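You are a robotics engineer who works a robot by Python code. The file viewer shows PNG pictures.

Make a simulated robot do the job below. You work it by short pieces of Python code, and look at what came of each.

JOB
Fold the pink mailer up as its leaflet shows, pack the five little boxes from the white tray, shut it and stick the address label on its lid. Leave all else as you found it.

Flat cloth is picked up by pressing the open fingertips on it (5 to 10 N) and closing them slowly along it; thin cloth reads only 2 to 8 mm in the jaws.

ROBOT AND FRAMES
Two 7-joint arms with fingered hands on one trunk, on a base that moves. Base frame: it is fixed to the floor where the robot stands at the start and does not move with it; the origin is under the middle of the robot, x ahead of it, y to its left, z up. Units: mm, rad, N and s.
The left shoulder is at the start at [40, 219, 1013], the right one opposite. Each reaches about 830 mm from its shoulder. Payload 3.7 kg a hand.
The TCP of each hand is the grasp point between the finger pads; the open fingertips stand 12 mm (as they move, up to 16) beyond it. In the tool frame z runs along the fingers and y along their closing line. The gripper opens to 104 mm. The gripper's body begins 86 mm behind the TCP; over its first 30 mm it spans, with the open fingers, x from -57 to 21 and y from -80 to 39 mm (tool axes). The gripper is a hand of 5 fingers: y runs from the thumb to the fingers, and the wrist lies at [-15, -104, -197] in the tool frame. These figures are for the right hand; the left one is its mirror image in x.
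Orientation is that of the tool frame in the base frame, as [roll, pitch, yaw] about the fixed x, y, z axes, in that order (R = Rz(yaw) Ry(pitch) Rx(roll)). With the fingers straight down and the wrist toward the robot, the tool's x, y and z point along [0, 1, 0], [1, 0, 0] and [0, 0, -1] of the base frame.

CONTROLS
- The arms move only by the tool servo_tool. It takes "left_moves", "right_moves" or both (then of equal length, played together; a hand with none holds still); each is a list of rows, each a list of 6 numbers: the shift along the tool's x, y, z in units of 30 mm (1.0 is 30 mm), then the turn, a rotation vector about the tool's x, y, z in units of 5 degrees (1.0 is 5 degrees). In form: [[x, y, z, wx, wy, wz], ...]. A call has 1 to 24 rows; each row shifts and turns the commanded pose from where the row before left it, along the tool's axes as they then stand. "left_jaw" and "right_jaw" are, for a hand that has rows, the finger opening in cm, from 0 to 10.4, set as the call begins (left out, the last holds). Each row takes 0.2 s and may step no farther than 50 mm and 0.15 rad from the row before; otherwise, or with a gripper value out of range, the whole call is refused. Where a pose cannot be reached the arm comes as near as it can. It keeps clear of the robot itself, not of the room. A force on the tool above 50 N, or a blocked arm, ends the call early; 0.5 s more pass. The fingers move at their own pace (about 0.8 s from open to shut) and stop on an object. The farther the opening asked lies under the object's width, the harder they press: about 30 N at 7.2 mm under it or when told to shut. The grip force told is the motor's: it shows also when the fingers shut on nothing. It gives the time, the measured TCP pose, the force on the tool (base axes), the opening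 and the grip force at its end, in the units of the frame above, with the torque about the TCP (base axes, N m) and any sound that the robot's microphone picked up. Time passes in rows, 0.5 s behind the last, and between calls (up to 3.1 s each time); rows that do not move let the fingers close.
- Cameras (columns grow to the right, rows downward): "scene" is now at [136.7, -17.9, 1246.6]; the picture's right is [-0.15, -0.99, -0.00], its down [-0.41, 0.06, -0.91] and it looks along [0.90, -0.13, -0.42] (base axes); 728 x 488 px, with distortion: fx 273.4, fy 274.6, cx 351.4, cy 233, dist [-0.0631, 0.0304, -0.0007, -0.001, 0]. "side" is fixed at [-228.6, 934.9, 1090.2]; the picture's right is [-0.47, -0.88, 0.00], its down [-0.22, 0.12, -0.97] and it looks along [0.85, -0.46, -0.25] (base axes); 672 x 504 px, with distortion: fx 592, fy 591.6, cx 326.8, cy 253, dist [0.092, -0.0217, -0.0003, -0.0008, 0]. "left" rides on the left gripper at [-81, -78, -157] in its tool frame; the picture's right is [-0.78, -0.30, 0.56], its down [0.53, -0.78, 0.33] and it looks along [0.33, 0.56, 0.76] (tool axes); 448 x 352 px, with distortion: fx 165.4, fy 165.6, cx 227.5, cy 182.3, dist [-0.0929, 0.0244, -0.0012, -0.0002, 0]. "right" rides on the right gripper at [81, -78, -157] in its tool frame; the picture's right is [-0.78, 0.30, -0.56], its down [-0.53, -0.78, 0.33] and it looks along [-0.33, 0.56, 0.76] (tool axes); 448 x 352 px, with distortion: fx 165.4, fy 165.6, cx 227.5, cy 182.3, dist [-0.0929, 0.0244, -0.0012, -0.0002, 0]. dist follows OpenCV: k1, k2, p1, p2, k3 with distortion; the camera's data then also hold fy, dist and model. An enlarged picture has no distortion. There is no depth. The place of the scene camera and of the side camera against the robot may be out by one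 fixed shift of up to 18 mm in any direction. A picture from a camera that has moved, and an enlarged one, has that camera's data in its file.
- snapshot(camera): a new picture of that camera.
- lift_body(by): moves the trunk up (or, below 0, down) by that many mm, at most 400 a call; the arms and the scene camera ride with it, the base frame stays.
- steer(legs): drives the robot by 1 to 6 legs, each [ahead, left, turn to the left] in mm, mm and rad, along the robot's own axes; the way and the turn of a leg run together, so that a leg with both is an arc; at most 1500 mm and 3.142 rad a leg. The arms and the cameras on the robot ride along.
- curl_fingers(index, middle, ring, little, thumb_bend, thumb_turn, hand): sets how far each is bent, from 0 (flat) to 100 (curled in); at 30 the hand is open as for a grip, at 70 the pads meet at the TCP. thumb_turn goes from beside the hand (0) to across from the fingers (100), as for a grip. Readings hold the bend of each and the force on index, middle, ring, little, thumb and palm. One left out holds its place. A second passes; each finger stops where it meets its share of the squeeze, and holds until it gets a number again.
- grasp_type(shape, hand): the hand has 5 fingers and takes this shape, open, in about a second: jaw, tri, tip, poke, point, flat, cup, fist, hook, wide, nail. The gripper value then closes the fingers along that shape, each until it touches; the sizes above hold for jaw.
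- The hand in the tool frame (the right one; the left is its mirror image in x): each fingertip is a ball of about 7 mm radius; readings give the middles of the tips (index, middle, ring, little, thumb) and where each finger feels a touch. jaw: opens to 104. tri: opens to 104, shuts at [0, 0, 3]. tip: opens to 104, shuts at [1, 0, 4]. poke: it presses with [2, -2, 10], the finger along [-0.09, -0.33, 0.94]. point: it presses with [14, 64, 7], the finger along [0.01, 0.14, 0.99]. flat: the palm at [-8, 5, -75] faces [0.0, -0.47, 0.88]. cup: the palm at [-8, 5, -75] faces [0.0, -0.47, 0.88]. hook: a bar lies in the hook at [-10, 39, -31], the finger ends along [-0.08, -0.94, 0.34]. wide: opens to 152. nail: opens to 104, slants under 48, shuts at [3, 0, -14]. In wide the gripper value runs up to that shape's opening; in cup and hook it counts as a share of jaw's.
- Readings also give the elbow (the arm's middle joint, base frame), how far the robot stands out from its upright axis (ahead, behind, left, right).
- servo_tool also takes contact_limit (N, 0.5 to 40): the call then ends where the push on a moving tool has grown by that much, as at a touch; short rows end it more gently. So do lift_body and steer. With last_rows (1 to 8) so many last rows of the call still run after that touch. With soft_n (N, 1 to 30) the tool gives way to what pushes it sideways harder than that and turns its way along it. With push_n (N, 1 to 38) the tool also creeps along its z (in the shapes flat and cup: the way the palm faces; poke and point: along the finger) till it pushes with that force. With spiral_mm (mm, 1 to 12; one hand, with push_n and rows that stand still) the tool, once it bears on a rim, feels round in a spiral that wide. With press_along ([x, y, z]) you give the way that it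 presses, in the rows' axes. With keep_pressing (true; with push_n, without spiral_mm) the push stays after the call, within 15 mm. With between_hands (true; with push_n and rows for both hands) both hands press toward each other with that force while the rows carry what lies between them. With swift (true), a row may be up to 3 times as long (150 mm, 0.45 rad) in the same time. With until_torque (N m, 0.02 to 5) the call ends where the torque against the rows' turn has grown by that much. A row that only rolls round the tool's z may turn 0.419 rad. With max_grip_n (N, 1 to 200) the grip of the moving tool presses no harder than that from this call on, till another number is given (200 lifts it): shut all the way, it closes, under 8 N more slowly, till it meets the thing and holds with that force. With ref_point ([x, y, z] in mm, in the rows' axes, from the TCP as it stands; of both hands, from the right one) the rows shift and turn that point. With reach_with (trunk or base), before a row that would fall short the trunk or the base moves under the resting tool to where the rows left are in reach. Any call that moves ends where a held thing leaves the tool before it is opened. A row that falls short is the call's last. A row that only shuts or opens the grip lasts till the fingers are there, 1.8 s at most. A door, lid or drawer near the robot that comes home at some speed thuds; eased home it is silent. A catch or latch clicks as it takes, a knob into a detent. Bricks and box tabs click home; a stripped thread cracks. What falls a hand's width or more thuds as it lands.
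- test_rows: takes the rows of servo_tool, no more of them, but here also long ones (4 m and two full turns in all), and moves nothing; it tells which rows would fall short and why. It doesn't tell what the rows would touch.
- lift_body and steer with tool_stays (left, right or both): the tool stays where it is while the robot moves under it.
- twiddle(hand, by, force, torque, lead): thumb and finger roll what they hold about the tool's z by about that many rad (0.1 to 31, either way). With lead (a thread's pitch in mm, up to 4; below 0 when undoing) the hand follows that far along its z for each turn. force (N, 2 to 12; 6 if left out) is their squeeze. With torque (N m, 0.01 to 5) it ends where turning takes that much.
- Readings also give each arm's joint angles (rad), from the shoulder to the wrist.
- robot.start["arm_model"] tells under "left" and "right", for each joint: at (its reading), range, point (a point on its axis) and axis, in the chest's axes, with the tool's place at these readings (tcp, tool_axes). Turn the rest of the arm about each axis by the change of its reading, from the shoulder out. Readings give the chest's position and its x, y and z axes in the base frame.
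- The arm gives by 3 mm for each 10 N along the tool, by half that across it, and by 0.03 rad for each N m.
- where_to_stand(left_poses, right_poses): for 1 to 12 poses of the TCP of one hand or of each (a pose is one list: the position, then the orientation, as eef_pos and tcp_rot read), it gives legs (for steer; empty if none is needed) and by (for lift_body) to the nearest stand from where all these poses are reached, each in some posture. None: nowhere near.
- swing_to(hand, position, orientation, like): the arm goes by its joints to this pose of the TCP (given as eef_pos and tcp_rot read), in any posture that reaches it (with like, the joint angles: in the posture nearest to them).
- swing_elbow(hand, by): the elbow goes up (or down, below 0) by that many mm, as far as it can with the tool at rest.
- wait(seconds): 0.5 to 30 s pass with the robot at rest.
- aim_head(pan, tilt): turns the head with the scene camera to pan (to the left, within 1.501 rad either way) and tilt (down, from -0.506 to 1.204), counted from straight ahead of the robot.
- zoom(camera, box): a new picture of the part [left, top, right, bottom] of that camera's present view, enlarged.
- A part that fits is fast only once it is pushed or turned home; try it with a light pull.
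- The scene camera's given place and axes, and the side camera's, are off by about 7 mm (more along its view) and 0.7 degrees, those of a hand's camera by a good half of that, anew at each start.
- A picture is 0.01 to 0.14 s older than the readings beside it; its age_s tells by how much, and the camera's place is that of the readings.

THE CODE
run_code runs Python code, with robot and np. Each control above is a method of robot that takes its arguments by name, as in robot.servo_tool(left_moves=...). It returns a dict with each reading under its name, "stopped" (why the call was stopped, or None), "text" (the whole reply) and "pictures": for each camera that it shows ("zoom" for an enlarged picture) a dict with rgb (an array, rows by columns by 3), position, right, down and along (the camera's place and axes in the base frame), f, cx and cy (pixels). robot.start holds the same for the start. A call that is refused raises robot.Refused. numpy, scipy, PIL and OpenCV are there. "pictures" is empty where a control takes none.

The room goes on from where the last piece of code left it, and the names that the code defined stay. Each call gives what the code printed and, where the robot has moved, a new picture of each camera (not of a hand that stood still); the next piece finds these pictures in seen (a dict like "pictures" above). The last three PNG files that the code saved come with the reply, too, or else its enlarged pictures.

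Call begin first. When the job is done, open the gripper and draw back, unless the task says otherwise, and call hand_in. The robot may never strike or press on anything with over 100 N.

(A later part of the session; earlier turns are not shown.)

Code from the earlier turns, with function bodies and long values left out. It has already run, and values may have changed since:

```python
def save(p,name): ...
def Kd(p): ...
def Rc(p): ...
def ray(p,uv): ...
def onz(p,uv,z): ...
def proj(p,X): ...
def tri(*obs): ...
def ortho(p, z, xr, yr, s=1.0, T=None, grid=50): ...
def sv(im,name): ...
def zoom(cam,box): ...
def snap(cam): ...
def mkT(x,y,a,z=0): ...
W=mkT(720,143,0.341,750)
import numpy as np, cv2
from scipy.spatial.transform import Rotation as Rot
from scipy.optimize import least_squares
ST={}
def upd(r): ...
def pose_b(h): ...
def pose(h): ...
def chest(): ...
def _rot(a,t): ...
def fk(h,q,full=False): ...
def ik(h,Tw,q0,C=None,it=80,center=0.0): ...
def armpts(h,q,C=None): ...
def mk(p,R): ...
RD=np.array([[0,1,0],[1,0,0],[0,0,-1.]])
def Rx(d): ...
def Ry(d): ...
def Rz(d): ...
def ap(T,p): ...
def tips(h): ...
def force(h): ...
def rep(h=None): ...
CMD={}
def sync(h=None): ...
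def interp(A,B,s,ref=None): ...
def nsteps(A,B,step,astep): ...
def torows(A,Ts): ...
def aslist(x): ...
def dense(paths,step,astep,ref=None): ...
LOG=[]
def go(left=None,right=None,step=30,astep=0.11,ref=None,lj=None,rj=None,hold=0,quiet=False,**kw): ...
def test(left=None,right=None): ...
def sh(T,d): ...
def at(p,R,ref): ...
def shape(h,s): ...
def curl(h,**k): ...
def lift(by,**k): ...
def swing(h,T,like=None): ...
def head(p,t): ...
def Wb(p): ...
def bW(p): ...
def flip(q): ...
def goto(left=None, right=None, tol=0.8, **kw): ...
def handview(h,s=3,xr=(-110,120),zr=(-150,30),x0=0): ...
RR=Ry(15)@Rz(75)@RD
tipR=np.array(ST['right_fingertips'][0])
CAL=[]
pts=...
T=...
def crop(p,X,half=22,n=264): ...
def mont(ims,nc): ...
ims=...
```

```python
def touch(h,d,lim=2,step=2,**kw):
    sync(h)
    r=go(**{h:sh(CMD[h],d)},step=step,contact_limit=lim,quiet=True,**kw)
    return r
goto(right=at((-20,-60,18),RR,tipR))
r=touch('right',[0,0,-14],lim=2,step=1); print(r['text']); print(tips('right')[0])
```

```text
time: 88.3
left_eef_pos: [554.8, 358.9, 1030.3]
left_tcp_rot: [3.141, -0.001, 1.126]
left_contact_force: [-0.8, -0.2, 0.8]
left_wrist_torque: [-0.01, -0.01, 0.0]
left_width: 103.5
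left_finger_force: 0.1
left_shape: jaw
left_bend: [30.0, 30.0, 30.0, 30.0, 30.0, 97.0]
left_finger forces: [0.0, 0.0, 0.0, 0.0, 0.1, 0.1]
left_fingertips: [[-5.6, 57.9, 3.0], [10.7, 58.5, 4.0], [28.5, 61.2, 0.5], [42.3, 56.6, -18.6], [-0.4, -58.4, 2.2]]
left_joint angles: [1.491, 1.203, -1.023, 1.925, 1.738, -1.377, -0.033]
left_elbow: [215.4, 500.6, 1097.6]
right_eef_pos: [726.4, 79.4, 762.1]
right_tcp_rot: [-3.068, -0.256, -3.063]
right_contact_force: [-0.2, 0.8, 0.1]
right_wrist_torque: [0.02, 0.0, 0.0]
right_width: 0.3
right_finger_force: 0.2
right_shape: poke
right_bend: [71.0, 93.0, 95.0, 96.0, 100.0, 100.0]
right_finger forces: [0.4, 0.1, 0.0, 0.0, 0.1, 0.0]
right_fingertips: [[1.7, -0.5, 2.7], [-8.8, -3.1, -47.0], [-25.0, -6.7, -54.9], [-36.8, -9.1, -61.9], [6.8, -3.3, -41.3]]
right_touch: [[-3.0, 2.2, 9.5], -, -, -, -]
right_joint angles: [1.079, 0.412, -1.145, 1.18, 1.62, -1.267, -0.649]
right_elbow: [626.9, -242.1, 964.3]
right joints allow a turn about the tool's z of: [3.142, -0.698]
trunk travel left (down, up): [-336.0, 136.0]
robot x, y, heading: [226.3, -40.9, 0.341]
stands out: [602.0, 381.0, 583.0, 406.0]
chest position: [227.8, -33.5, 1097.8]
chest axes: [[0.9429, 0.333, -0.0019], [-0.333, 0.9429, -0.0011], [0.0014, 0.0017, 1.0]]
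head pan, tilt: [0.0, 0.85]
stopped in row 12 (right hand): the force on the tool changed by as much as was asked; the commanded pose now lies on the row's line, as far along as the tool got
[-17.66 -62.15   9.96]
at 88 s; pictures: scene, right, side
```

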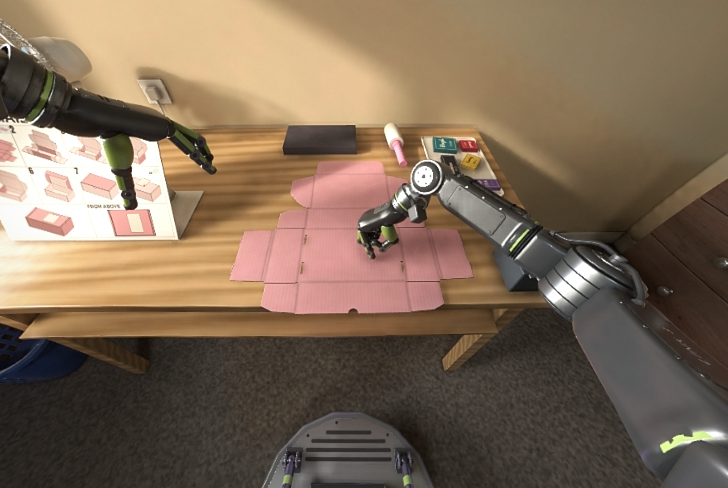

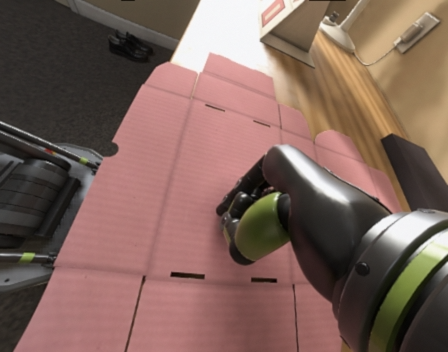

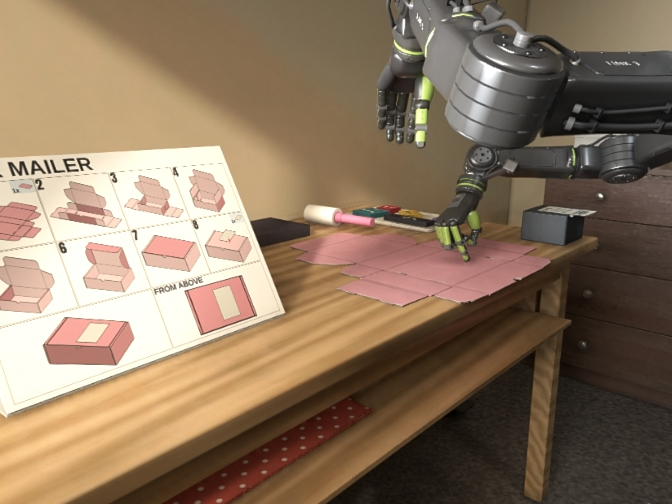

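```python
print(ap(pose('right'),[-3,2.2,9.5]))
sync();goto(right=sh(pose('right'),[0,0,40]),tol=5)
goto(right=mk([-120,-300,230],Rz(45)@RD),tol=5)
marks={'scene':[(90,150),(101,150),(79,143),(79,143),(74,131),(93,126),(112,144),(93,134)],
'side':[(119,172),(119,174),(112,170),(117,164),(105,161),(113,162),(117,178),(111,168)]}
OBS={c:[] for c in marks}
for cam in marks:
    for d,m in zip(CAL,marks[cam]):
        im,M=crop(d[cam],d['X']);uv=(np.array(m)-M[:,2])/M[0,0];OBS[cam].append((d[cam],uv,d['X']))
def corr(p,x):
    p=dict(p);R=Rc(p);p['position']=np.array(p['position'])+R.T@x[:3]
    R2=Rot.from_rotvec(x[3:6]).as_matrix()@R;p['right'],p['down'],p['along']=R2;return p
def resid(p,uv,X):
    return (proj(p,X)[0]-uv)*np.linalg.norm(X-p['position'])/p['f']
COR={}
for cam in marks:
    f=lambda x:np.r_[np.concatenate([resid(corr(p,x),uv,X) for p,uv,X in OBS[cam]])/0.6,x[:3]/10,x[3:]/0.012]
    s=least_squares(f,np.zeros(6),x_scale=[1,1,1,.001,.001,.001]);COR[cam]=s.x;print(cam,s.x[:3],np.degrees(s.x[3:]),(s.fun[:-6]*0.6).round(1))
z1=zoom('scene',[215,145,485,325]);z2=zoom('side',[270,180,570,405])
a=ortho(corr(z1,COR['scene']),2,(-200,420),(-330,330),1.6,T=W,grid=50)
b=ortho(corr(z2,COR['side']),2,(-200,420),(-330,330),1.6,T=W,grid=50)
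sv(a,'a.png');sv(cv2.addWeighted(a,.5,b,.5,0),'b.png')
```

```text
[-14.4  -60.75   2.02]
scene [ 7.14 -7.26  7.49] [0.65 0.02 0.37] [ 0.7  0.1 -1.4  0.2  0.6  0.1 -0.4 -0.6  0.2  0.3 -0.   0.1 -0.  -0.6  0.3  0.5]
side [4.16 0.56 5.99] [-0.21 -0.02  0.37] [-0.2 -0.1 -0.6  0.4  0.1 -0.1 -0.5 -0.5  0.7  0.3  0.2 -0.   0.2 -0.6  0.2  0.5]
at 92 s; pictures: scene, right, side, a.png, b.png
```

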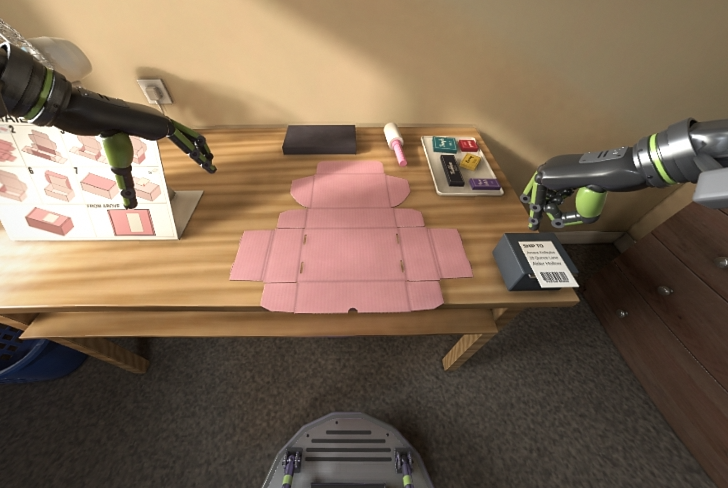

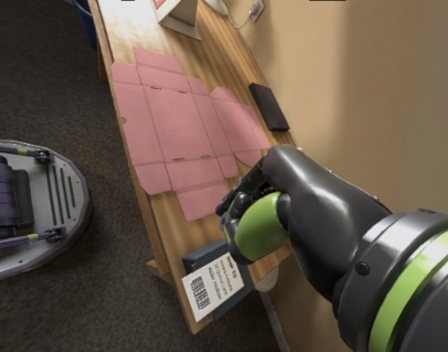

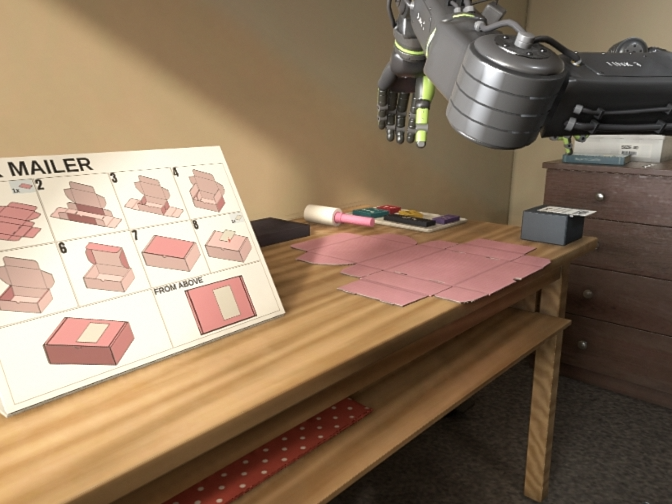

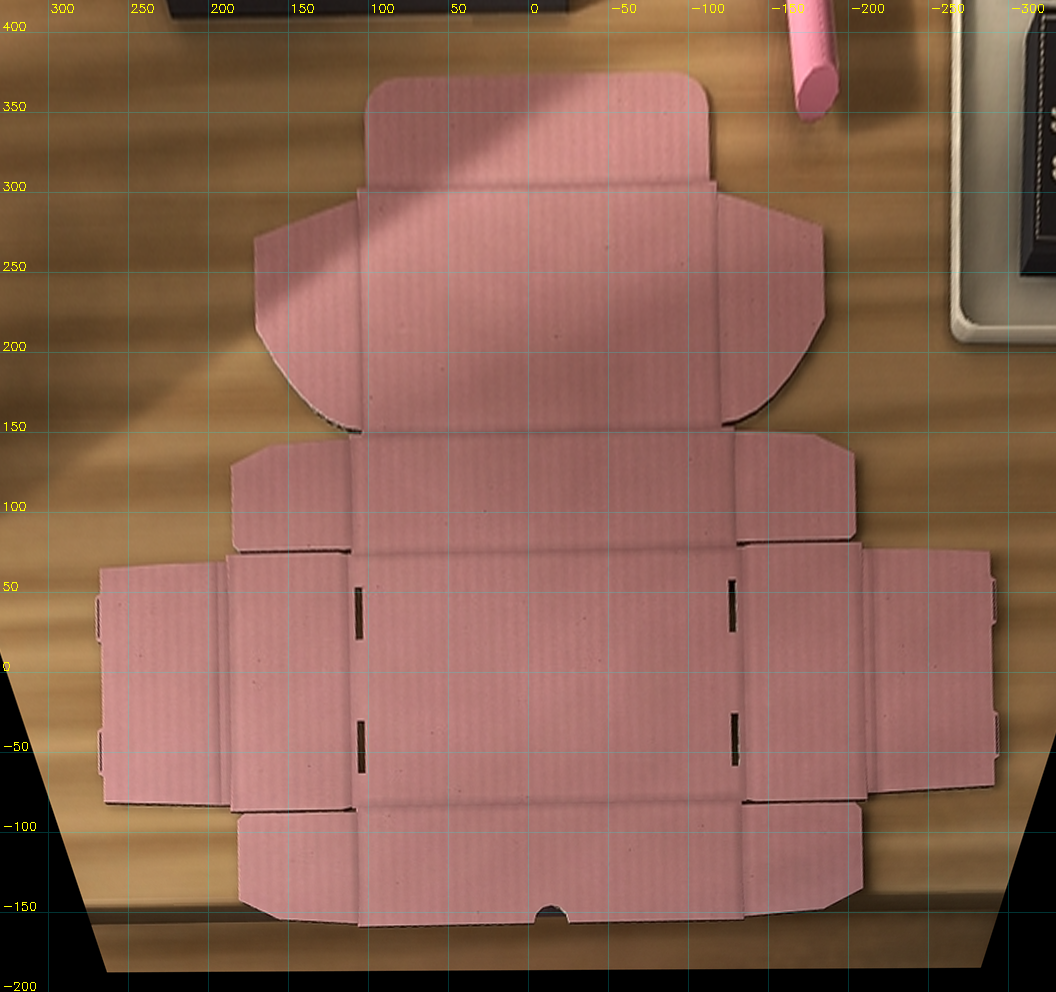

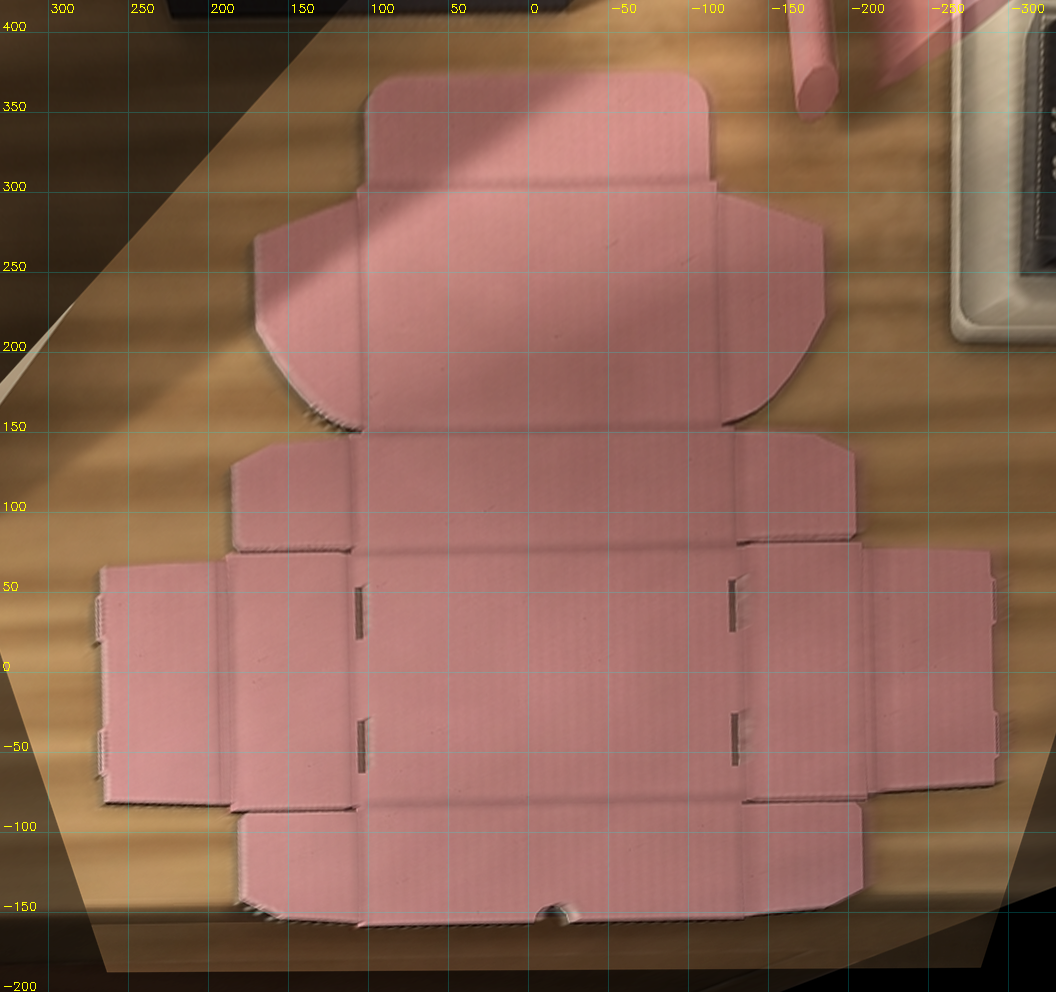

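```python
lib3=r'''
def cam(c,box=None):
    p=snap(c) if box is None else zoom(c,box)
    return corr(p,COR[c]) if c in COR else p
HU,HV=79.3,122.5
def hinge(p,axis,deg):
    R=Rot.from_rotvec(np.array(axis,float)*np.radians(deg)).as_matrix();p=np.array(p,float);return mk(p-R@p,R)
BOX=dict(u=-3,v=-11.5,yaw=1.05,front=0,back=0,lid=0,tuck=0,wL=0,wR=0,eFL=0,eFR=0,eBL=0,eBR=0,oL=0,oR=0,sL=0,sR=0,iL=0,iR=0)
def Bf(b=None):
    b=BOX if b is None else b
    return mk([b['u'],b['v'],0],Rz(b['yaw']))
def frames(b):
    B=Bf(b);F={'base':B};h=1.0
    F['front']=B@hinge([-HU,0,h],[0,1,0],b['front'])
    F['back']=B@hinge([HU,0,h],[0,-1,0],b['back'])
    F['lid']=F['back']@hinge([154.3,0,h],[0,-1,0],b['lid'])
    F['tuck']=F['lid']@hinge([307.5,0,h],[0,-1,0],b['tuck'])
    for n,s in(('L',1),('R',-1)):
        F['w'+n]=F['lid']@hinge([0,s*112,h],[s,0,0],b['w'+n])
        F['eF'+n]=F['front']@hinge([0,s*120.3,h],[s,0,0],b['eF'+n])
        F['eB'+n]=F['back']@hinge([0,s*120.3,h],[s,0,0],b['eB'+n])
        F['o'+n]=B@hinge([0,s*HV,h],[s,0,0],b['o'+n])
        F['s'+n]=F['o'+n]@hinge([0,s*198.5,h],[s,0,0],b['s'+n])
        F['i'+n]=F['s'+n]@hinge([0,s*204.5,h],[s,0,0],b['i'+n])
    return F
POLY={'base':[(-HU,-HV),(HU,-HV),(HU,HV),(-HU,HV)],
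'front':[(-HU,-120.5),(-153.8,-120.5),(-153.8,-11),(-146,-8),(-143,0),(-146,8),(-153.8,11),(-153.8,120.5),(-HU,120.5)],
'back':[(HU,-120.5),(154.3,-120.5),(154.3,120.5),(HU,120.5)],
'lid':[(154.3,-112),(307.5,-112),(307.5,112),(154.3,112)],
'tuck':[(307.5,-107),(360,-107),(372,-102),(377,-90),(377,90),(372,102),(360,107),(307.5,107)]}
for n,s in(('L',1),('R',-1)):
    POLY['w'+n]=[(156,s*112),(160,s*127),(173,s*145),(195,s*163),(222,s*177.5),(278,s*177.5),(301,s*112)]
    POLY['eF'+n]=[(-81.5,s*120.3),(-81.5,s*195),(-136,s*195),(-148,s*171),(-151.5,s*120.3)]
    POLY['eB'+n]=[(81.5,s*120.3),(81.5,s*195),(136,s*195),(148,s*171),(151.5,s*120.3)]
    POLY['o'+n]=[(-80,s*HV),(-80,s*198.5),(80,s*198.5),(80,s*HV)]
    POLY['s'+n]=[(-77,s*198.5),(-77,s*204.5),(77,s*204.5),(77,s*198.5)]
    POLY['i'+n]=[(-76.5,s*204.5),(-73.5,s*278.5),(73.5,s*278.5),(76.5,s*204.5)]
def ppt(name,uv,z=1.0,b=None):
    return ap(frames(BOX if b is None else b)[name],[uv[0],uv[1],z])
def overlay(p,b=None,names=None,col=(0,255,0)):
    b=BOX if b is None else b
    im=np.ascontiguousarray(p['rgb']).copy();F=frames(b)
    for n,pl in POLY.items():
        if names and n not in names: continue
        X=ap(W@F[n],np.c_[np.array(pl),np.full(len(pl),1.5)])
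        cv2.polylines(im,[(proj(p,X)*16).astype(np.int32)],True,col,1,cv2.LINE_AA,4)
    return im
def look(c,pts,m=0):
    p=cam(c);uv=proj(p,Wb(np.array(pts,float)));H,Wd=p['rgb'].shape[:2]
    return cam(c,[max(0,uv[:,0].min()-m),max(0,uv[:,1].min()-m),min(Wd-1,uv[:,0].max()+m),min(H-1,uv[:,1].max()+m)])
def around(c,P,r):
    p=cam(c);X=Wb(P);uv=proj(p,X)[0];H,Wd=p['rgb'].shape[:2];k=r*p['f']/((X-p['position'])@p['along']);kx=k*Wd/H
    return cam(c,[max(0,uv[0]-kx),max(0,uv[1]-k),min(Wd-1,uv[0]+kx),min(H-1,uv[1]+k)])
def pw(p,uv,z): return bW(onz(p,uv,750+z))
def triw(*o):
    X,e=tri(*o);return bW(X),e
def tch(h):
    t=ST.get(h+'_touch');return t
'''
exec(lib3)
shape('left','tip')
print(ST['left_fingertips'])
RL=Rz(-60)@RD
T=mk([0,70,60],RL)
print(ik('left',T,ST['left_joint angles']))
goto(left=[mk([-30,120,180],RL),T]);rep('left');print(tips('left'))
shape('right','nail'); go(right=pose('right'),rj=46,hold=4,quiet=True);print(ST['right_fingertips'],ST['right_bend'])
curl('right',index=95);print(ST['right_fingertips'],ST['right_bend'])
p=around('scene',[30,0,0],200);sv(overlay(p),'a.png')
```

```text
[[0.8, 58.1, 3.3], [9.0, -2.8, -44.9], [25.6, -7.5, -53.3], [35.9, -9.0, -56.9], [-0.4, -58.4, 2.2]]
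(array([ 1.19,  0.63, -1.31,  1.58,  1.37, -0.97, -0.17]), np.float64(0.016697850482332115), np.float64(0.00170084757154804))
t 97.2 stopped: None
  left pos [ 1.1 67.9 60. ] F [ 0.2  0.3 -0.2] w 104.1 ff [0.0, 0.1, 0.0, 0.0, 0.0, 0.0] q [ 1.18  0.63 -1.29  1.59  1.36 -0.98 -0.18]
[[ 30.13  16.49  57.37]
 [  6.68  73.93 106.96]
 [ 19.16  86.25 117.49]
 [ 29.23  94.37 122.28]
 [-28.43 120.08  58.54]]
[[1.2, 29.7, -14.0], [-8.8, -3.1, -47.0], [-25.0, -6.7, -54.9], [-35.8, -8.4, -62.4], [1.1, -31.2, -14.7]] [61.0, 93.0, 95.0, 96.0, 39.0, 100.0]
[[5.0, -3.9, -32.3], [-8.8, -3.1, -47.0], [-25.0, -6.7, -54.9], [-35.8, -8.4, -62.4], [1.1, -31.2, -14.7]] [85.0, 93.0, 95.0, 96.0, 39.0, 100.0]
at 102 s; pictures: scene, right, left, side, a.png
```

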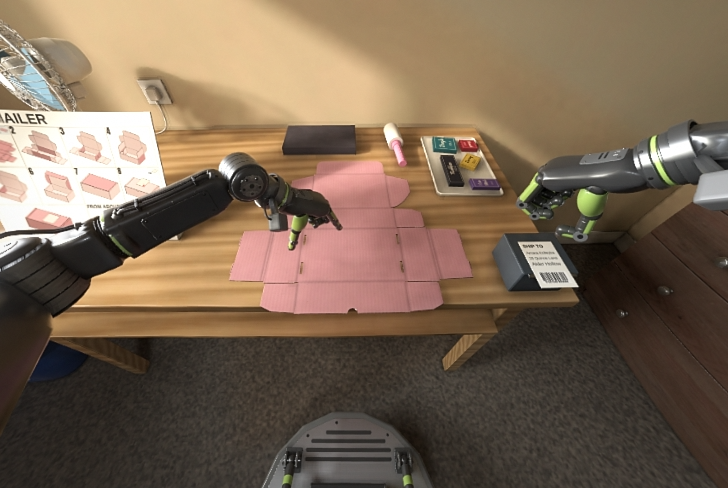

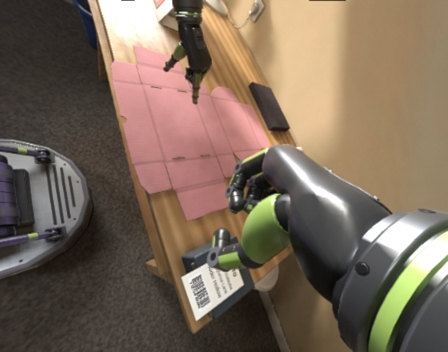

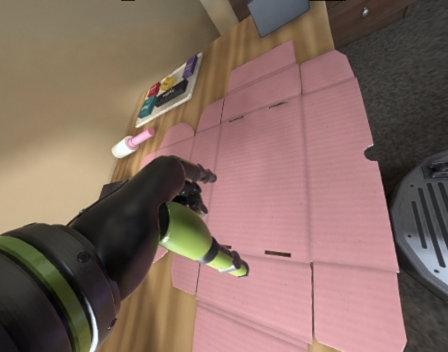

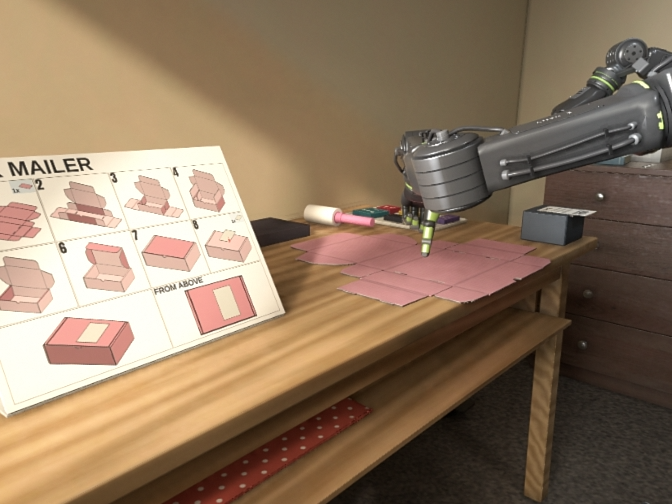

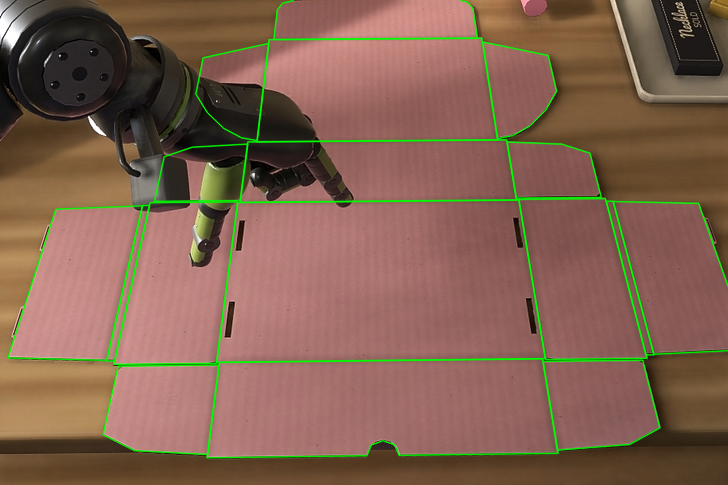

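```python
RL=Rz(-85)@RD
goto(left=mk([15,38,22],RL))
r=touch('left',[0,0,-14],lim=2,step=1); rep('left');print(tips('left')[[0,4]],tch('left'))
sync()
r=go(left=CMD['left'],hold=5,push_n=7); rep('left')
r=go(left=sh(CMD['left'],[-20,0,0]),step=3,hold=3,push_n=7,keep_pressing=True); rep('left');print(tips('left')[[0,4]],tch('left'))
p=around('scene',[30,0,0],200);sv(overlay(p,dict(BOX,u=-23)),'a.png')
```

```text
t 107.3 stopped: stopped in row 13 (left hand): the force on the tool changed by as much as was asked; the commanded pose now lies on the row's line, as far along as the tool got
  left pos [14.4 38.3 11.1] F [-0.2 -0.2  1.8] w 104.1 ff [0.1, 0.0, 0.1, 0.0, 1.2, 0.1] q [ 1.13  0.41 -1.25  1.2   1.64 -1.09 -0.89]
[[ 19.2  -20.64   9.07]
 [  9.52  97.97   9.03]] [None, None, None, None, [0.1, -59.7, 8.8]]
  >> left joints allow a turn about the tool's z of: [0.873, -3.316]
t 109.0 stopped: None
  left pos [15.3 37.5  9.8] F [ 0.4 -0.8  7.1] w 97.0 ff [1.7, 0.0, 0.0, 0.0, 5.4, 0.1] q [ 1.12  0.41 -1.24  1.19  1.63 -1.09 -0.9 ]
  >> left joints allow a turn about the tool's z of: [1.047, -3.665]
t 111.7 stopped: None
  left pos [-2.7 37.6 13. ] F [ 2.2 -1.1  7.9] w 89.9 ff [5.5, 0.1, 0.0, 0.0, 2.7, 0.1] q [ 1.1   0.46 -1.25  1.31  1.61 -1.06 -0.83]
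[[  0.39 -11.13   8.6 ]
 [ -9.38  94.85   9.63]] [[-3.6, 52.2, 10.6], None, None, None, [-3.7, -58.8, 8.1]]
at 112 s; pictures: scene, right, left, side, a.png
```

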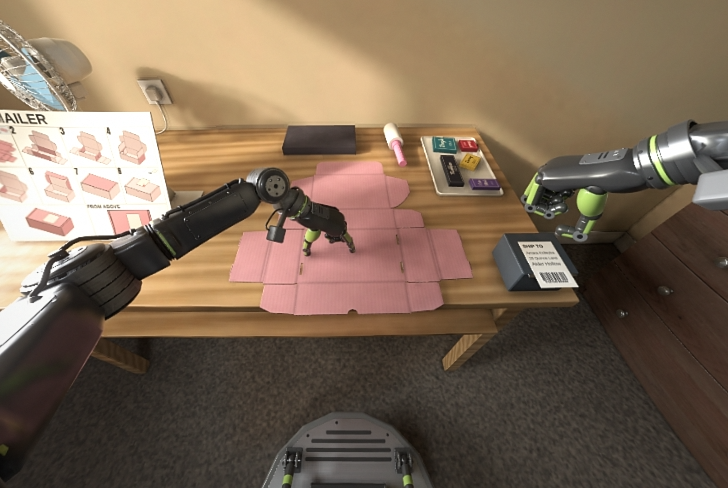

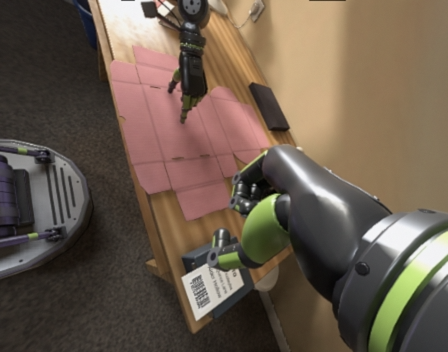

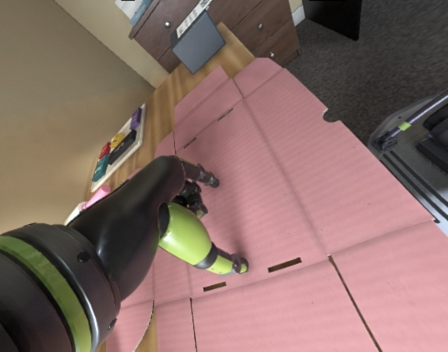

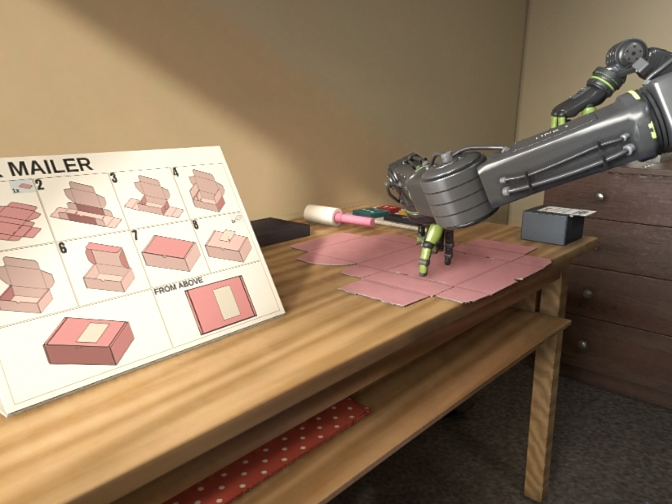

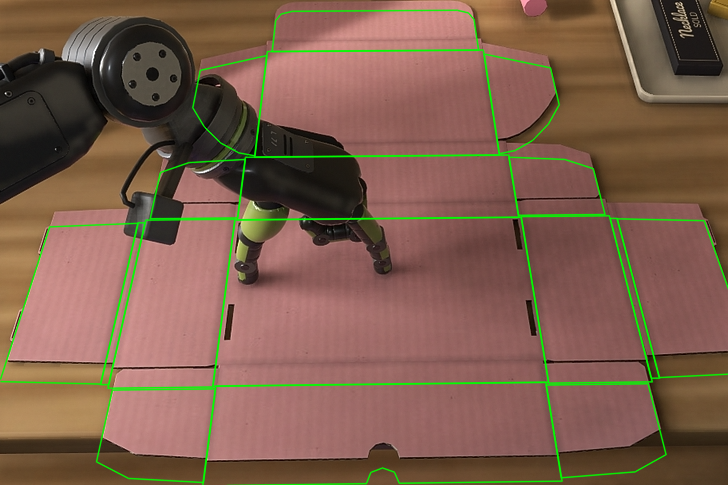

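```python
BOX.update(u=-4)
RT=Rz(10)@Ry(-25)@RD
th=np.array(ST['right_fingertips'][4]);print(th)
def wallpt(ang,rho,v,off=8.5):
    return ppt('front',(-HU-rho,v),1-off,dict(BOX,front=ang))
P0=wallpt(0,74.5+18,-80,off=12);print(P0)
T0=at(P0,RT,th)
for a in(0,60,120):
    q,e,ea=ik('right',at(wallpt(a,66,-80),RT,th),ST['right_joint angles']);print(a,q,e,armpts('right',q)[[3,5]])
test(right=[sh(T0,[0,-60,100]),T0])
goto(right=[sh(T0,[0,-60,100]),sh(T0,[0,0,30]),T0]);rep();print(tips('right'))
save(around('side',P0,70),'a.png');sv(overlay(around('scene',P0,100)),'b.png')
```

```text
[  1.1 -31.2 -14.7]
[-174.31  -94.63  -11.  ]
0 [ 0.39  0.7  -1.19  2.22 -0.38 -1.22  1.25] 0.00010933507670394499 [[-380.16 -412.75  114.95]
 [-286.47 -134.85  126.97]]
60 [ 0.59  0.71 -1.18  2.3  -0.17 -1.34  1.2 ] 0.000270185268415943 [[-336.38 -414.07  141.33]
 [-260.84 -134.38  188.38]]
120 [ 0.7   0.65 -1.12  2.1  -0.03 -1.23  1.13] 0.0008969551510489671 [[-307.58 -400.44  152.08]
 [-194.85 -133.17  196.88]]
test: right hand would fall short: row 1, 2 (row 1: joint 4 at its end (1 is at the shoulder); short by 82.0 mm and 0.297 rad; another posture of the arm reaches the last pose; with reach_with the robot looks for a place from which the rows are in reach)
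right fingertips at the last pose, as now bent (base frame): [[589.0, -1.0, 778.0], [603.0, -9.0, 780.0], [605.0, -26.0, 785.0], [607.0, -38.0, 791.0], [588.0, -6.0, 739.0]]
far off 192.06074232226175 ['right hand out of reach, approached as far as the arm can: row 5 (row 5: joint 4 at its end (1 is at the shoulder); short by 18.0 mm and 0.07 rad)']
t 116.0 stopped: None
  left pos [-3.4 37.  11.8] F [1.3 1.6 7.1] w 86.3 ff [4.9, 0.0, 0.0, 0.0, 2.1, 0.1] q [ 1.1   0.46 -1.25  1.31  1.61 -1.07 -0.83]
  right pos [-128.8 -207.7  140. ] F [-0.5  0.2  0.2] w 24.2 ff [0.1, 0.0, 0.0, 0.0, 0.1, 0.0] q [ 0.82  1.35 -0.99  2.51  0.66 -0.96  0.91]
[[-154.09 -211.19  183.94]
 [-140.1  -220.62  184.73]
 [-138.92 -237.51  191.88]
 [-138.09 -248.67  198.99]
 [-160.51 -219.91  145.82]]
at 117 s; pictures: scene, right, side, a.png, b.png
```

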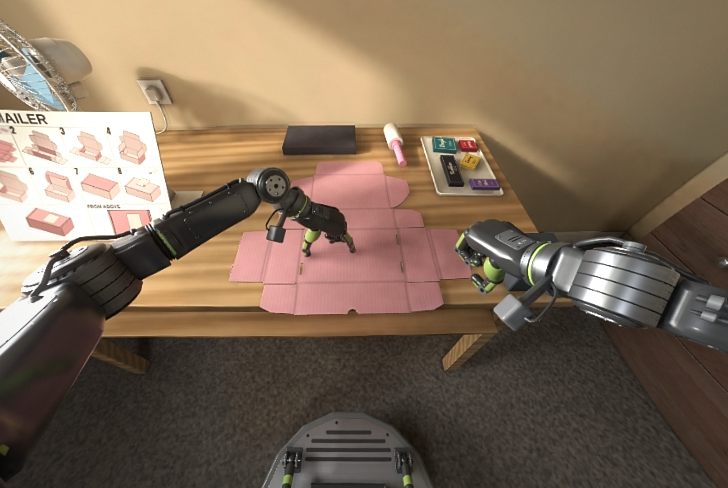

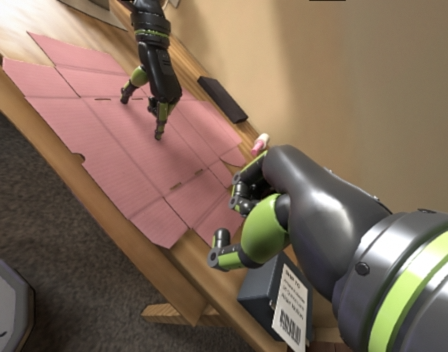

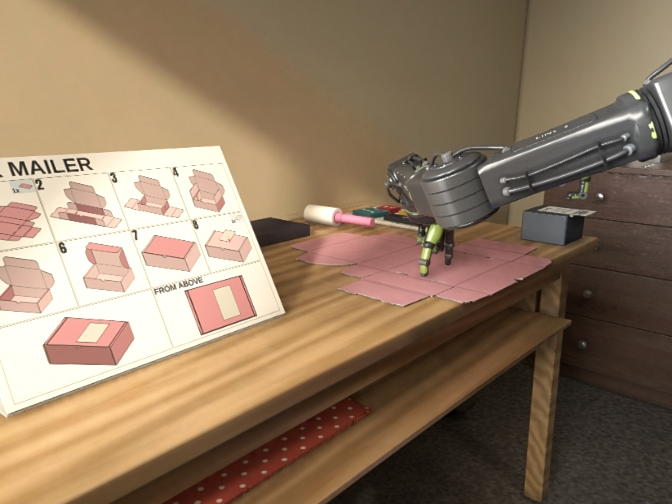

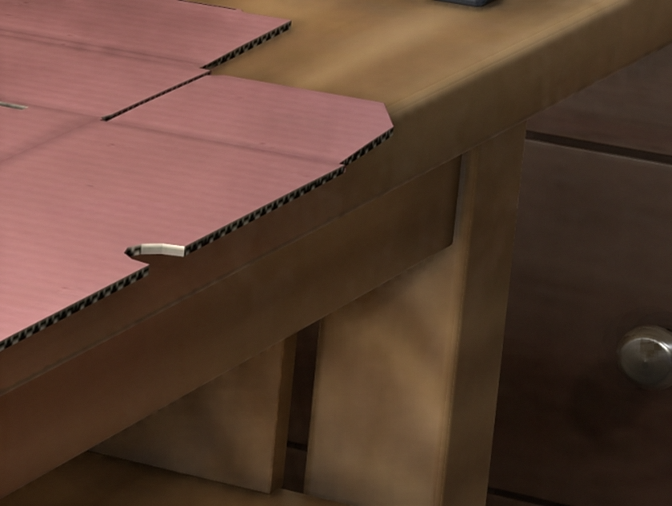

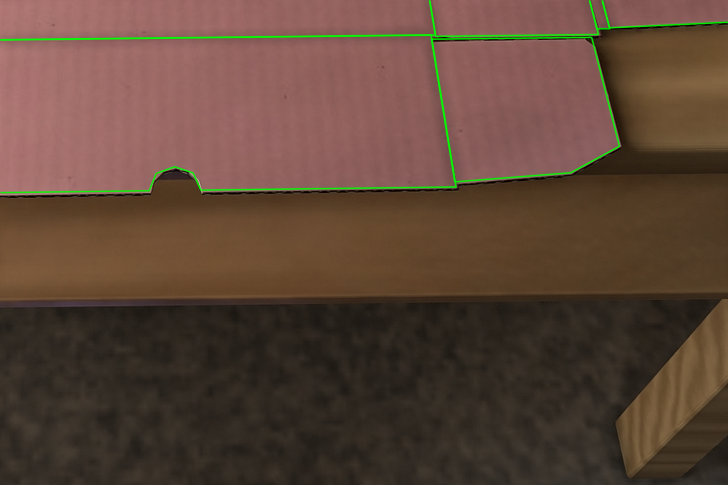

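```python
lib2b=r'''
class Short(Exception): pass
def go(left=None,right=None,step=30,astep=0.11,ref=None,lj=None,rj=None,hold=0,quiet=False,check=True,**kw):
    paths={h:aslist(p) for h,p in(('left',left),('right',right)) if p is not None}
    D=dense(paths,step,astep,ref)
    n=len(next(iter(D.values())))
    if check:
        idx=np.unique(np.round(np.linspace(n-1,0,min(n,24))).astype(int))
        t=robot.test_rows(**{h+'_moves':torows(CMD[h],[D[h][i] for i in idx]) for h in D})['text']
        if 'fall short' in t: raise Short(t.split('\n')[0][:400]+' (of %d)'%len(idx))
    for h in D: D[h]+=[D[h][-1]]*hold
    n+=hold
    nch=int(np.ceil(n/24));sz=int(np.ceil(n/nch))
    for i in range(0,n,sz):
        a=dict(kw)
        for h in D: a[h+'_moves']=torows(CMD[h],D[h][i:i+sz])
        if lj is not None: a['left_jaw']=lj/10
        if rj is not None: a['right_jaw']=rj/10
        r=upd(robot.servo_tool(**a));LOG.append(r['text'])
        for h in D: CMD[h]=D[h][i:i+sz][-1]
        short='out of reach' in r['text']
        if r['stopped'] or short or 'push_n' in kw or 'soft_n' in kw:
            for h in D: sync(h)
        extra=[l for l in r['text'].split('\n') if not l.startswith(('left_','right_','time','trunk travel','robot x','stands out','chest','head pan','at ')) and 'joints allow' not in l]
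        if extra and (not quiet or any(not e.startswith('stopped') for e in extra)): print('  >>',' | '.join(extra))
        if short: raise Short('fell short')
        if r['stopped']: break
    for h in D:
        P=pose(h);e=P[:3,3]-CMD[h][:3,3];ea=np.degrees(np.linalg.norm(Rot.from_matrix(P[:3,:3].T@CMD[h][:3,:3]).as_rotvec()))
        if (np.linalg.norm(e)>2.5 or ea>1.5) and not quiet: print('  dev',h,e.round(1),round(ea,1))
    return r
def upd(r):
    for h in('left','right'):
        if h+'_eef_pos' in r: ST[h+'_touch']=None
    for k,v in r.items():
        if k not in('pictures',): ST[k]=v
    return r
'''
exec(lib2b)
RT=Rz(25)@Ry(-25)@RD
T0=at(P0,RT,th)
goto(right=[at([-140,-110,90],RT,th),at([-176,-95,30],RT,th),T0]);rep();print(tips('right'))
save(around('side',P0,70),'a.png');sv(overlay(around('scene',P0,100)),'b.png')
```

```text
t 124.8 stopped: None
  left pos [-4.9 36.1 12.1] F [ 0.5 -0.9  6.4] w 83.1 ff [5.3, 0.0, 0.0, 0.0, 1.4, 0.0] q [ 1.1   0.46 -1.25  1.31  1.61 -1.07 -0.83]
  right pos [-142.3  -79.2   -9.9] F [ 0.2 -0.2  0.2] w 24.2 ff [0.1, 0.0, 0.0, 0.1, 0.0, 0.1] q [ 0.39  0.84 -1.22  2.26 -0.32 -0.95  1.17]
[[-173.43  -87.43   29.41]
 [-159.31  -96.47   31.41]
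 [-158.45 -113.9    37.18]
 [-158.17 -125.63   43.35]
 [-173.97  -92.82   -9.85]]
at 126 s; pictures: scene, right, side, a.png, b.png
```

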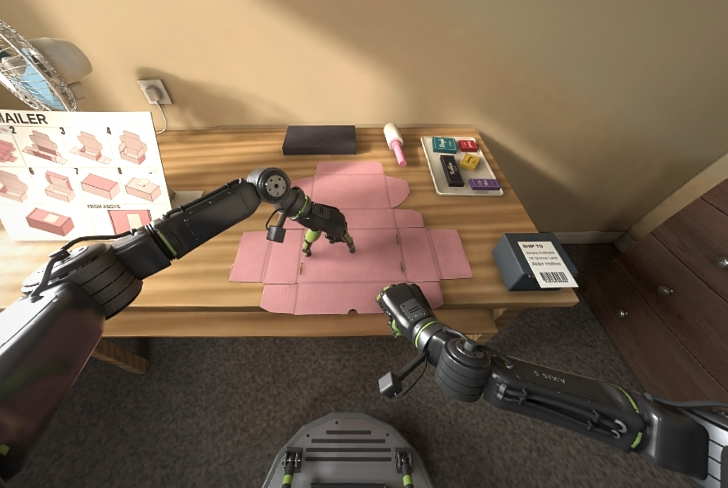

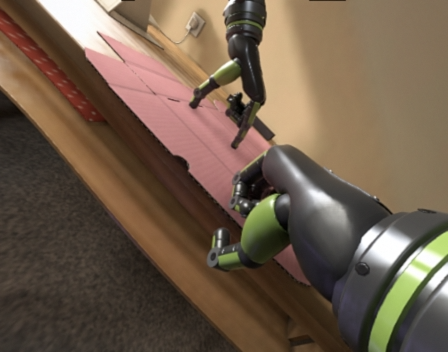

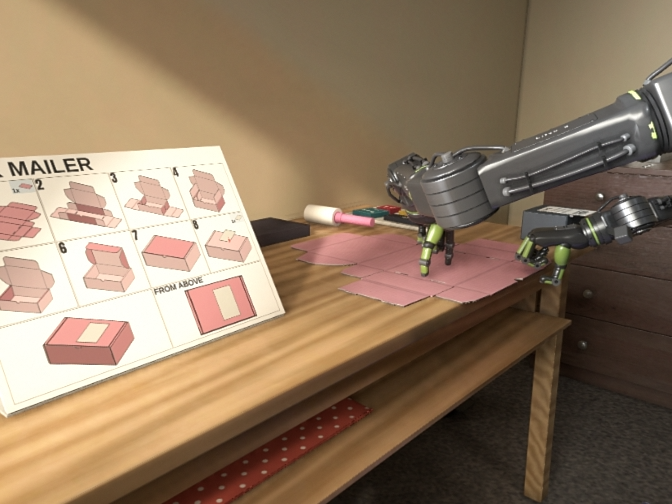

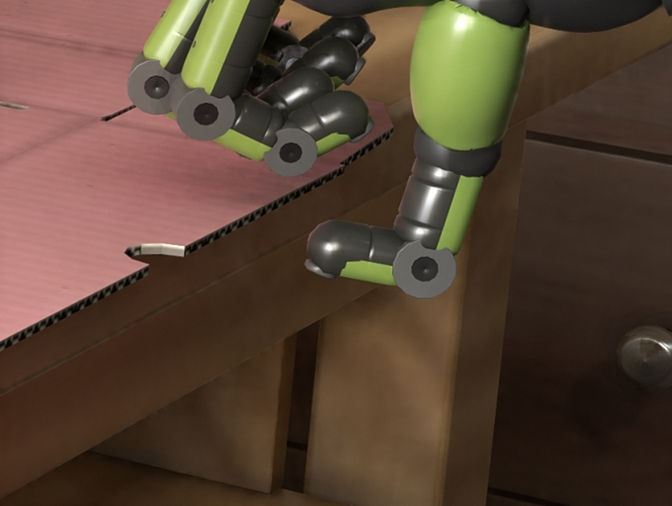

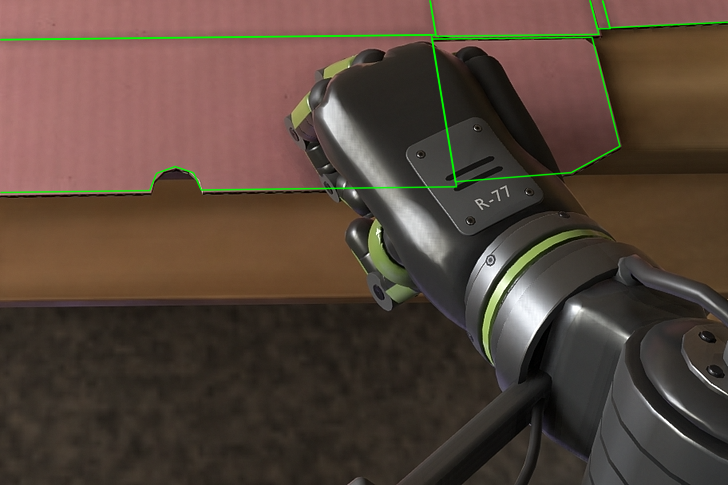

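```python
r=touch('right',[22,0,0],lim=1.5,step=1.5); rep('right');print(tips('right')[4],tch('right'))
sync('right');go(right=sh(CMD['right'],[-1.5,0,0]),quiet=True)
print(tips('right')[4])
Pth=tips('right')[4]
go(right=sh(CMD['right'],[0,0,14]),step=2,hold=2);rep();print(tips('right')[4],tch('right'))
save(around('side',[-120,-40,30],100),'a.png')
```

```text
t 132.4 stopped: None
  right pos [-118.   -79.9  -10.4] F [-0.3 -0.1  0. ] w 24.2 ff [0.0, 0.2, 0.1, 0.0, 0.0, 0.0] q [ 0.44  0.82 -1.21  2.21 -0.26 -0.91  1.15]
[-149.72  -93.57  -10.35] None
[-152.86  -92.24   -9.45]
  dev right [-1.6  2.1  0.5] 0.2
t 135.5 stopped: None
  left pos [-4.9 36.5 12.3] F [0.1 0.4 6.7] w 85.7 ff [4.8, 0.1, 0.0, 0.0, 2.9, 0.1] q [ 1.1   0.46 -1.25  1.31  1.61 -1.07 -0.83]
  right pos [-121.1  -77.8    4.1] F [-0.1 -0.2 -2.7] w 24.7 ff [0.0, 0.1, 0.0, 0.1, 2.5, 0.0] q [ 0.45  0.82 -1.2   2.25 -0.23 -0.95  1.13]
[-152.73  -92.11    3.16] [None, None, None, None, [0.3, -27.6, -20.0]]
at 136 s; pictures: scene, right, side, a.png
```

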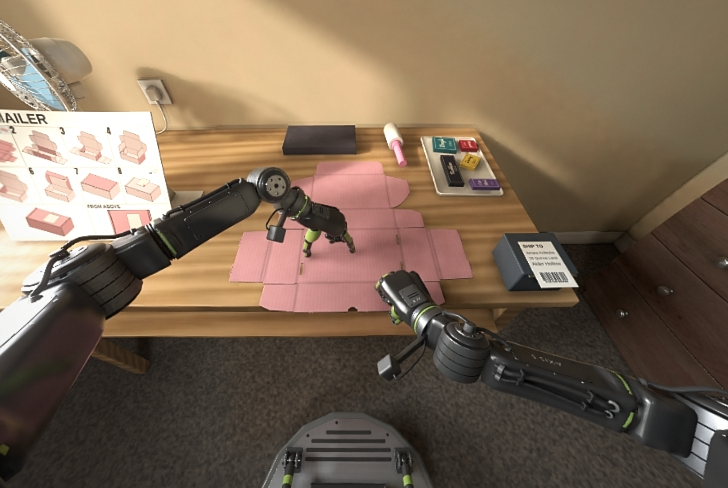

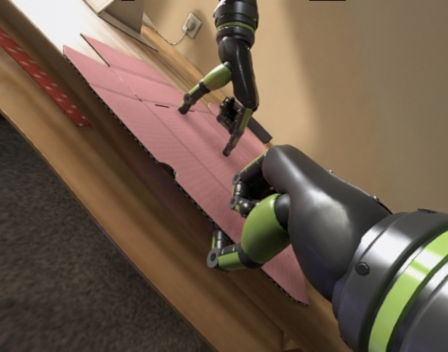

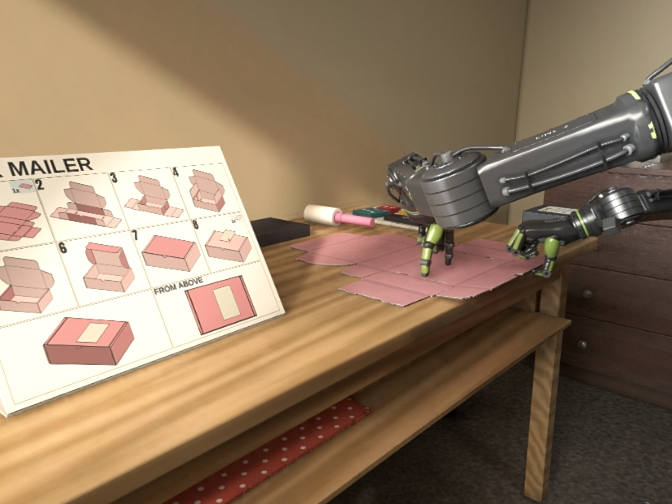

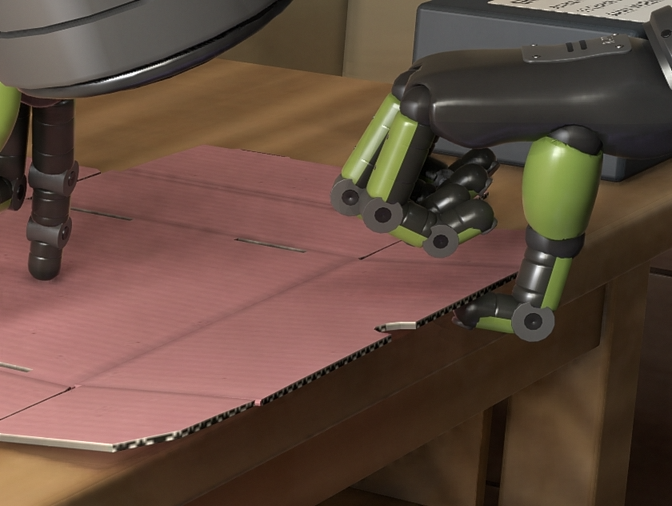

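```python
p=cam('side',[320,215,570,330]);sv(overlay(p,dict(BOX,front=8)),'a.png');save(p,'c.png')
p=around('scene',[0,-10,0],210);sv(overlay(p,dict(BOX,front=8)),'b.png')
```

```text
at 139 s; pictures: a.png, c.png, b.png
```

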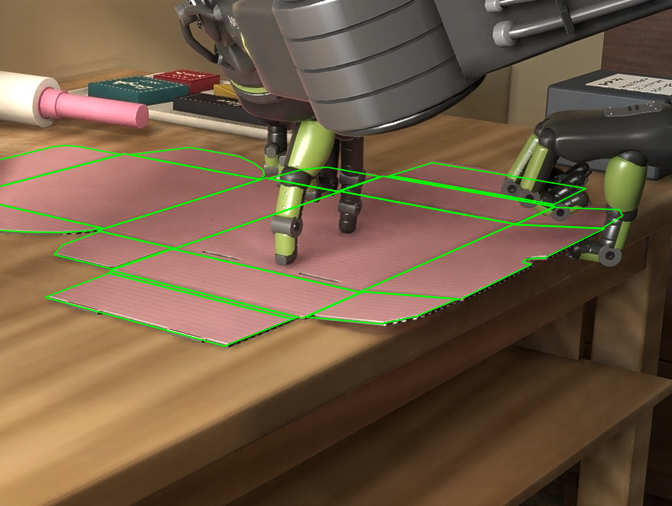

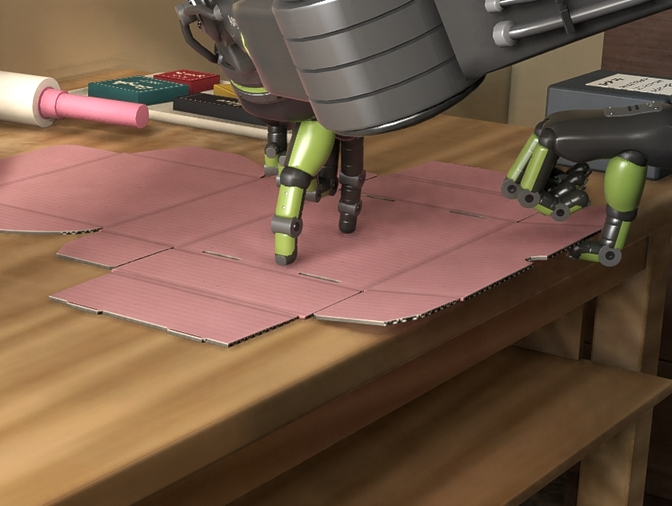

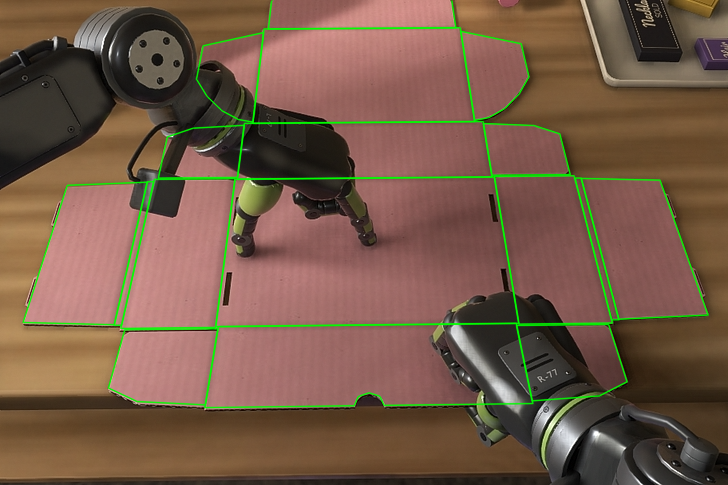

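```python
def tipgo(h,pts,R,ref,**kw):
    sync(h) if kw.pop('resync',False) else None
    return go(**{h:[at(p,R,ref) for p in pts]},**kw)
def frontang(P,off=8.0):
    q=ap(np.linalg.inv(Bf()),P);du=-(q[0]+HU);dz=q[2]-1;d=np.hypot(du,dz)
    return np.degrees(np.arctan2(dz,du)+np.arcsin(off/d)),np.sqrt(d*d-off*off)
sync('right')
for a,rho in((14,68),(22,66),(32,65),(45,64)):
    tipgo('right',[wallpt(a,rho,-80)],RT,th,step=3,hold=2,quiet=True)
    P=tips('right')[4];print(a,np.round(frontang(P),1),force('right').round(1),ST['right_finger forces'],tch('right'),'L',force('left').round(1),pose('left')[:3,3],ST['left_width'])
p=cam('side',[320,215,570,330]);sv(overlay(p,dict(BOX,front=45)),'a.png')
```

```text
14 [13.3 67.2] [-0.6  0.8 -2.3] [0.0, 0.0, 0.2, 0.0, 2.9, 0.0] [None, None, None, None, [1.9, -28.0, -18.9]] L [ 1.6 -0.2  8.5] [-4.39 36.36 12.6 ] 86.3
22 [20.  66.5] [-2.1 -0.1 -2.6] [0.0, 0.0, 0.1, 0.1, 3.5, 0.0] [None, None, None, None, [1.5, -27.9, -19.5]] L [ 1.2 -1.6  8.3] [-5.62 36.8  14.1 ] 87.2
32 [30.  63.7] [-2.2 -0.1 -3.9] [0.1, 0.1, 0.0, 0.0, 3.4, 0.0] [None, None, None, None, [0.5, -27.9, -17.4]] L [ 2.4 -1.1  6.7] [-3.31 36.72 15.8 ] 84.8
45 [42.3 63.7] [-4.3 -1.9 -2.4] [0.0, 0.0, 0.0, 0.1, 4.2, 0.0] [None, None, None, None, [-0.7, -28.2, -17.6]] L [ 2.9 -0.5  7.6] [-3.02 36.94 18.5 ] 84.7
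at 150 s; pictures: scene, right, left, side, a.png
```

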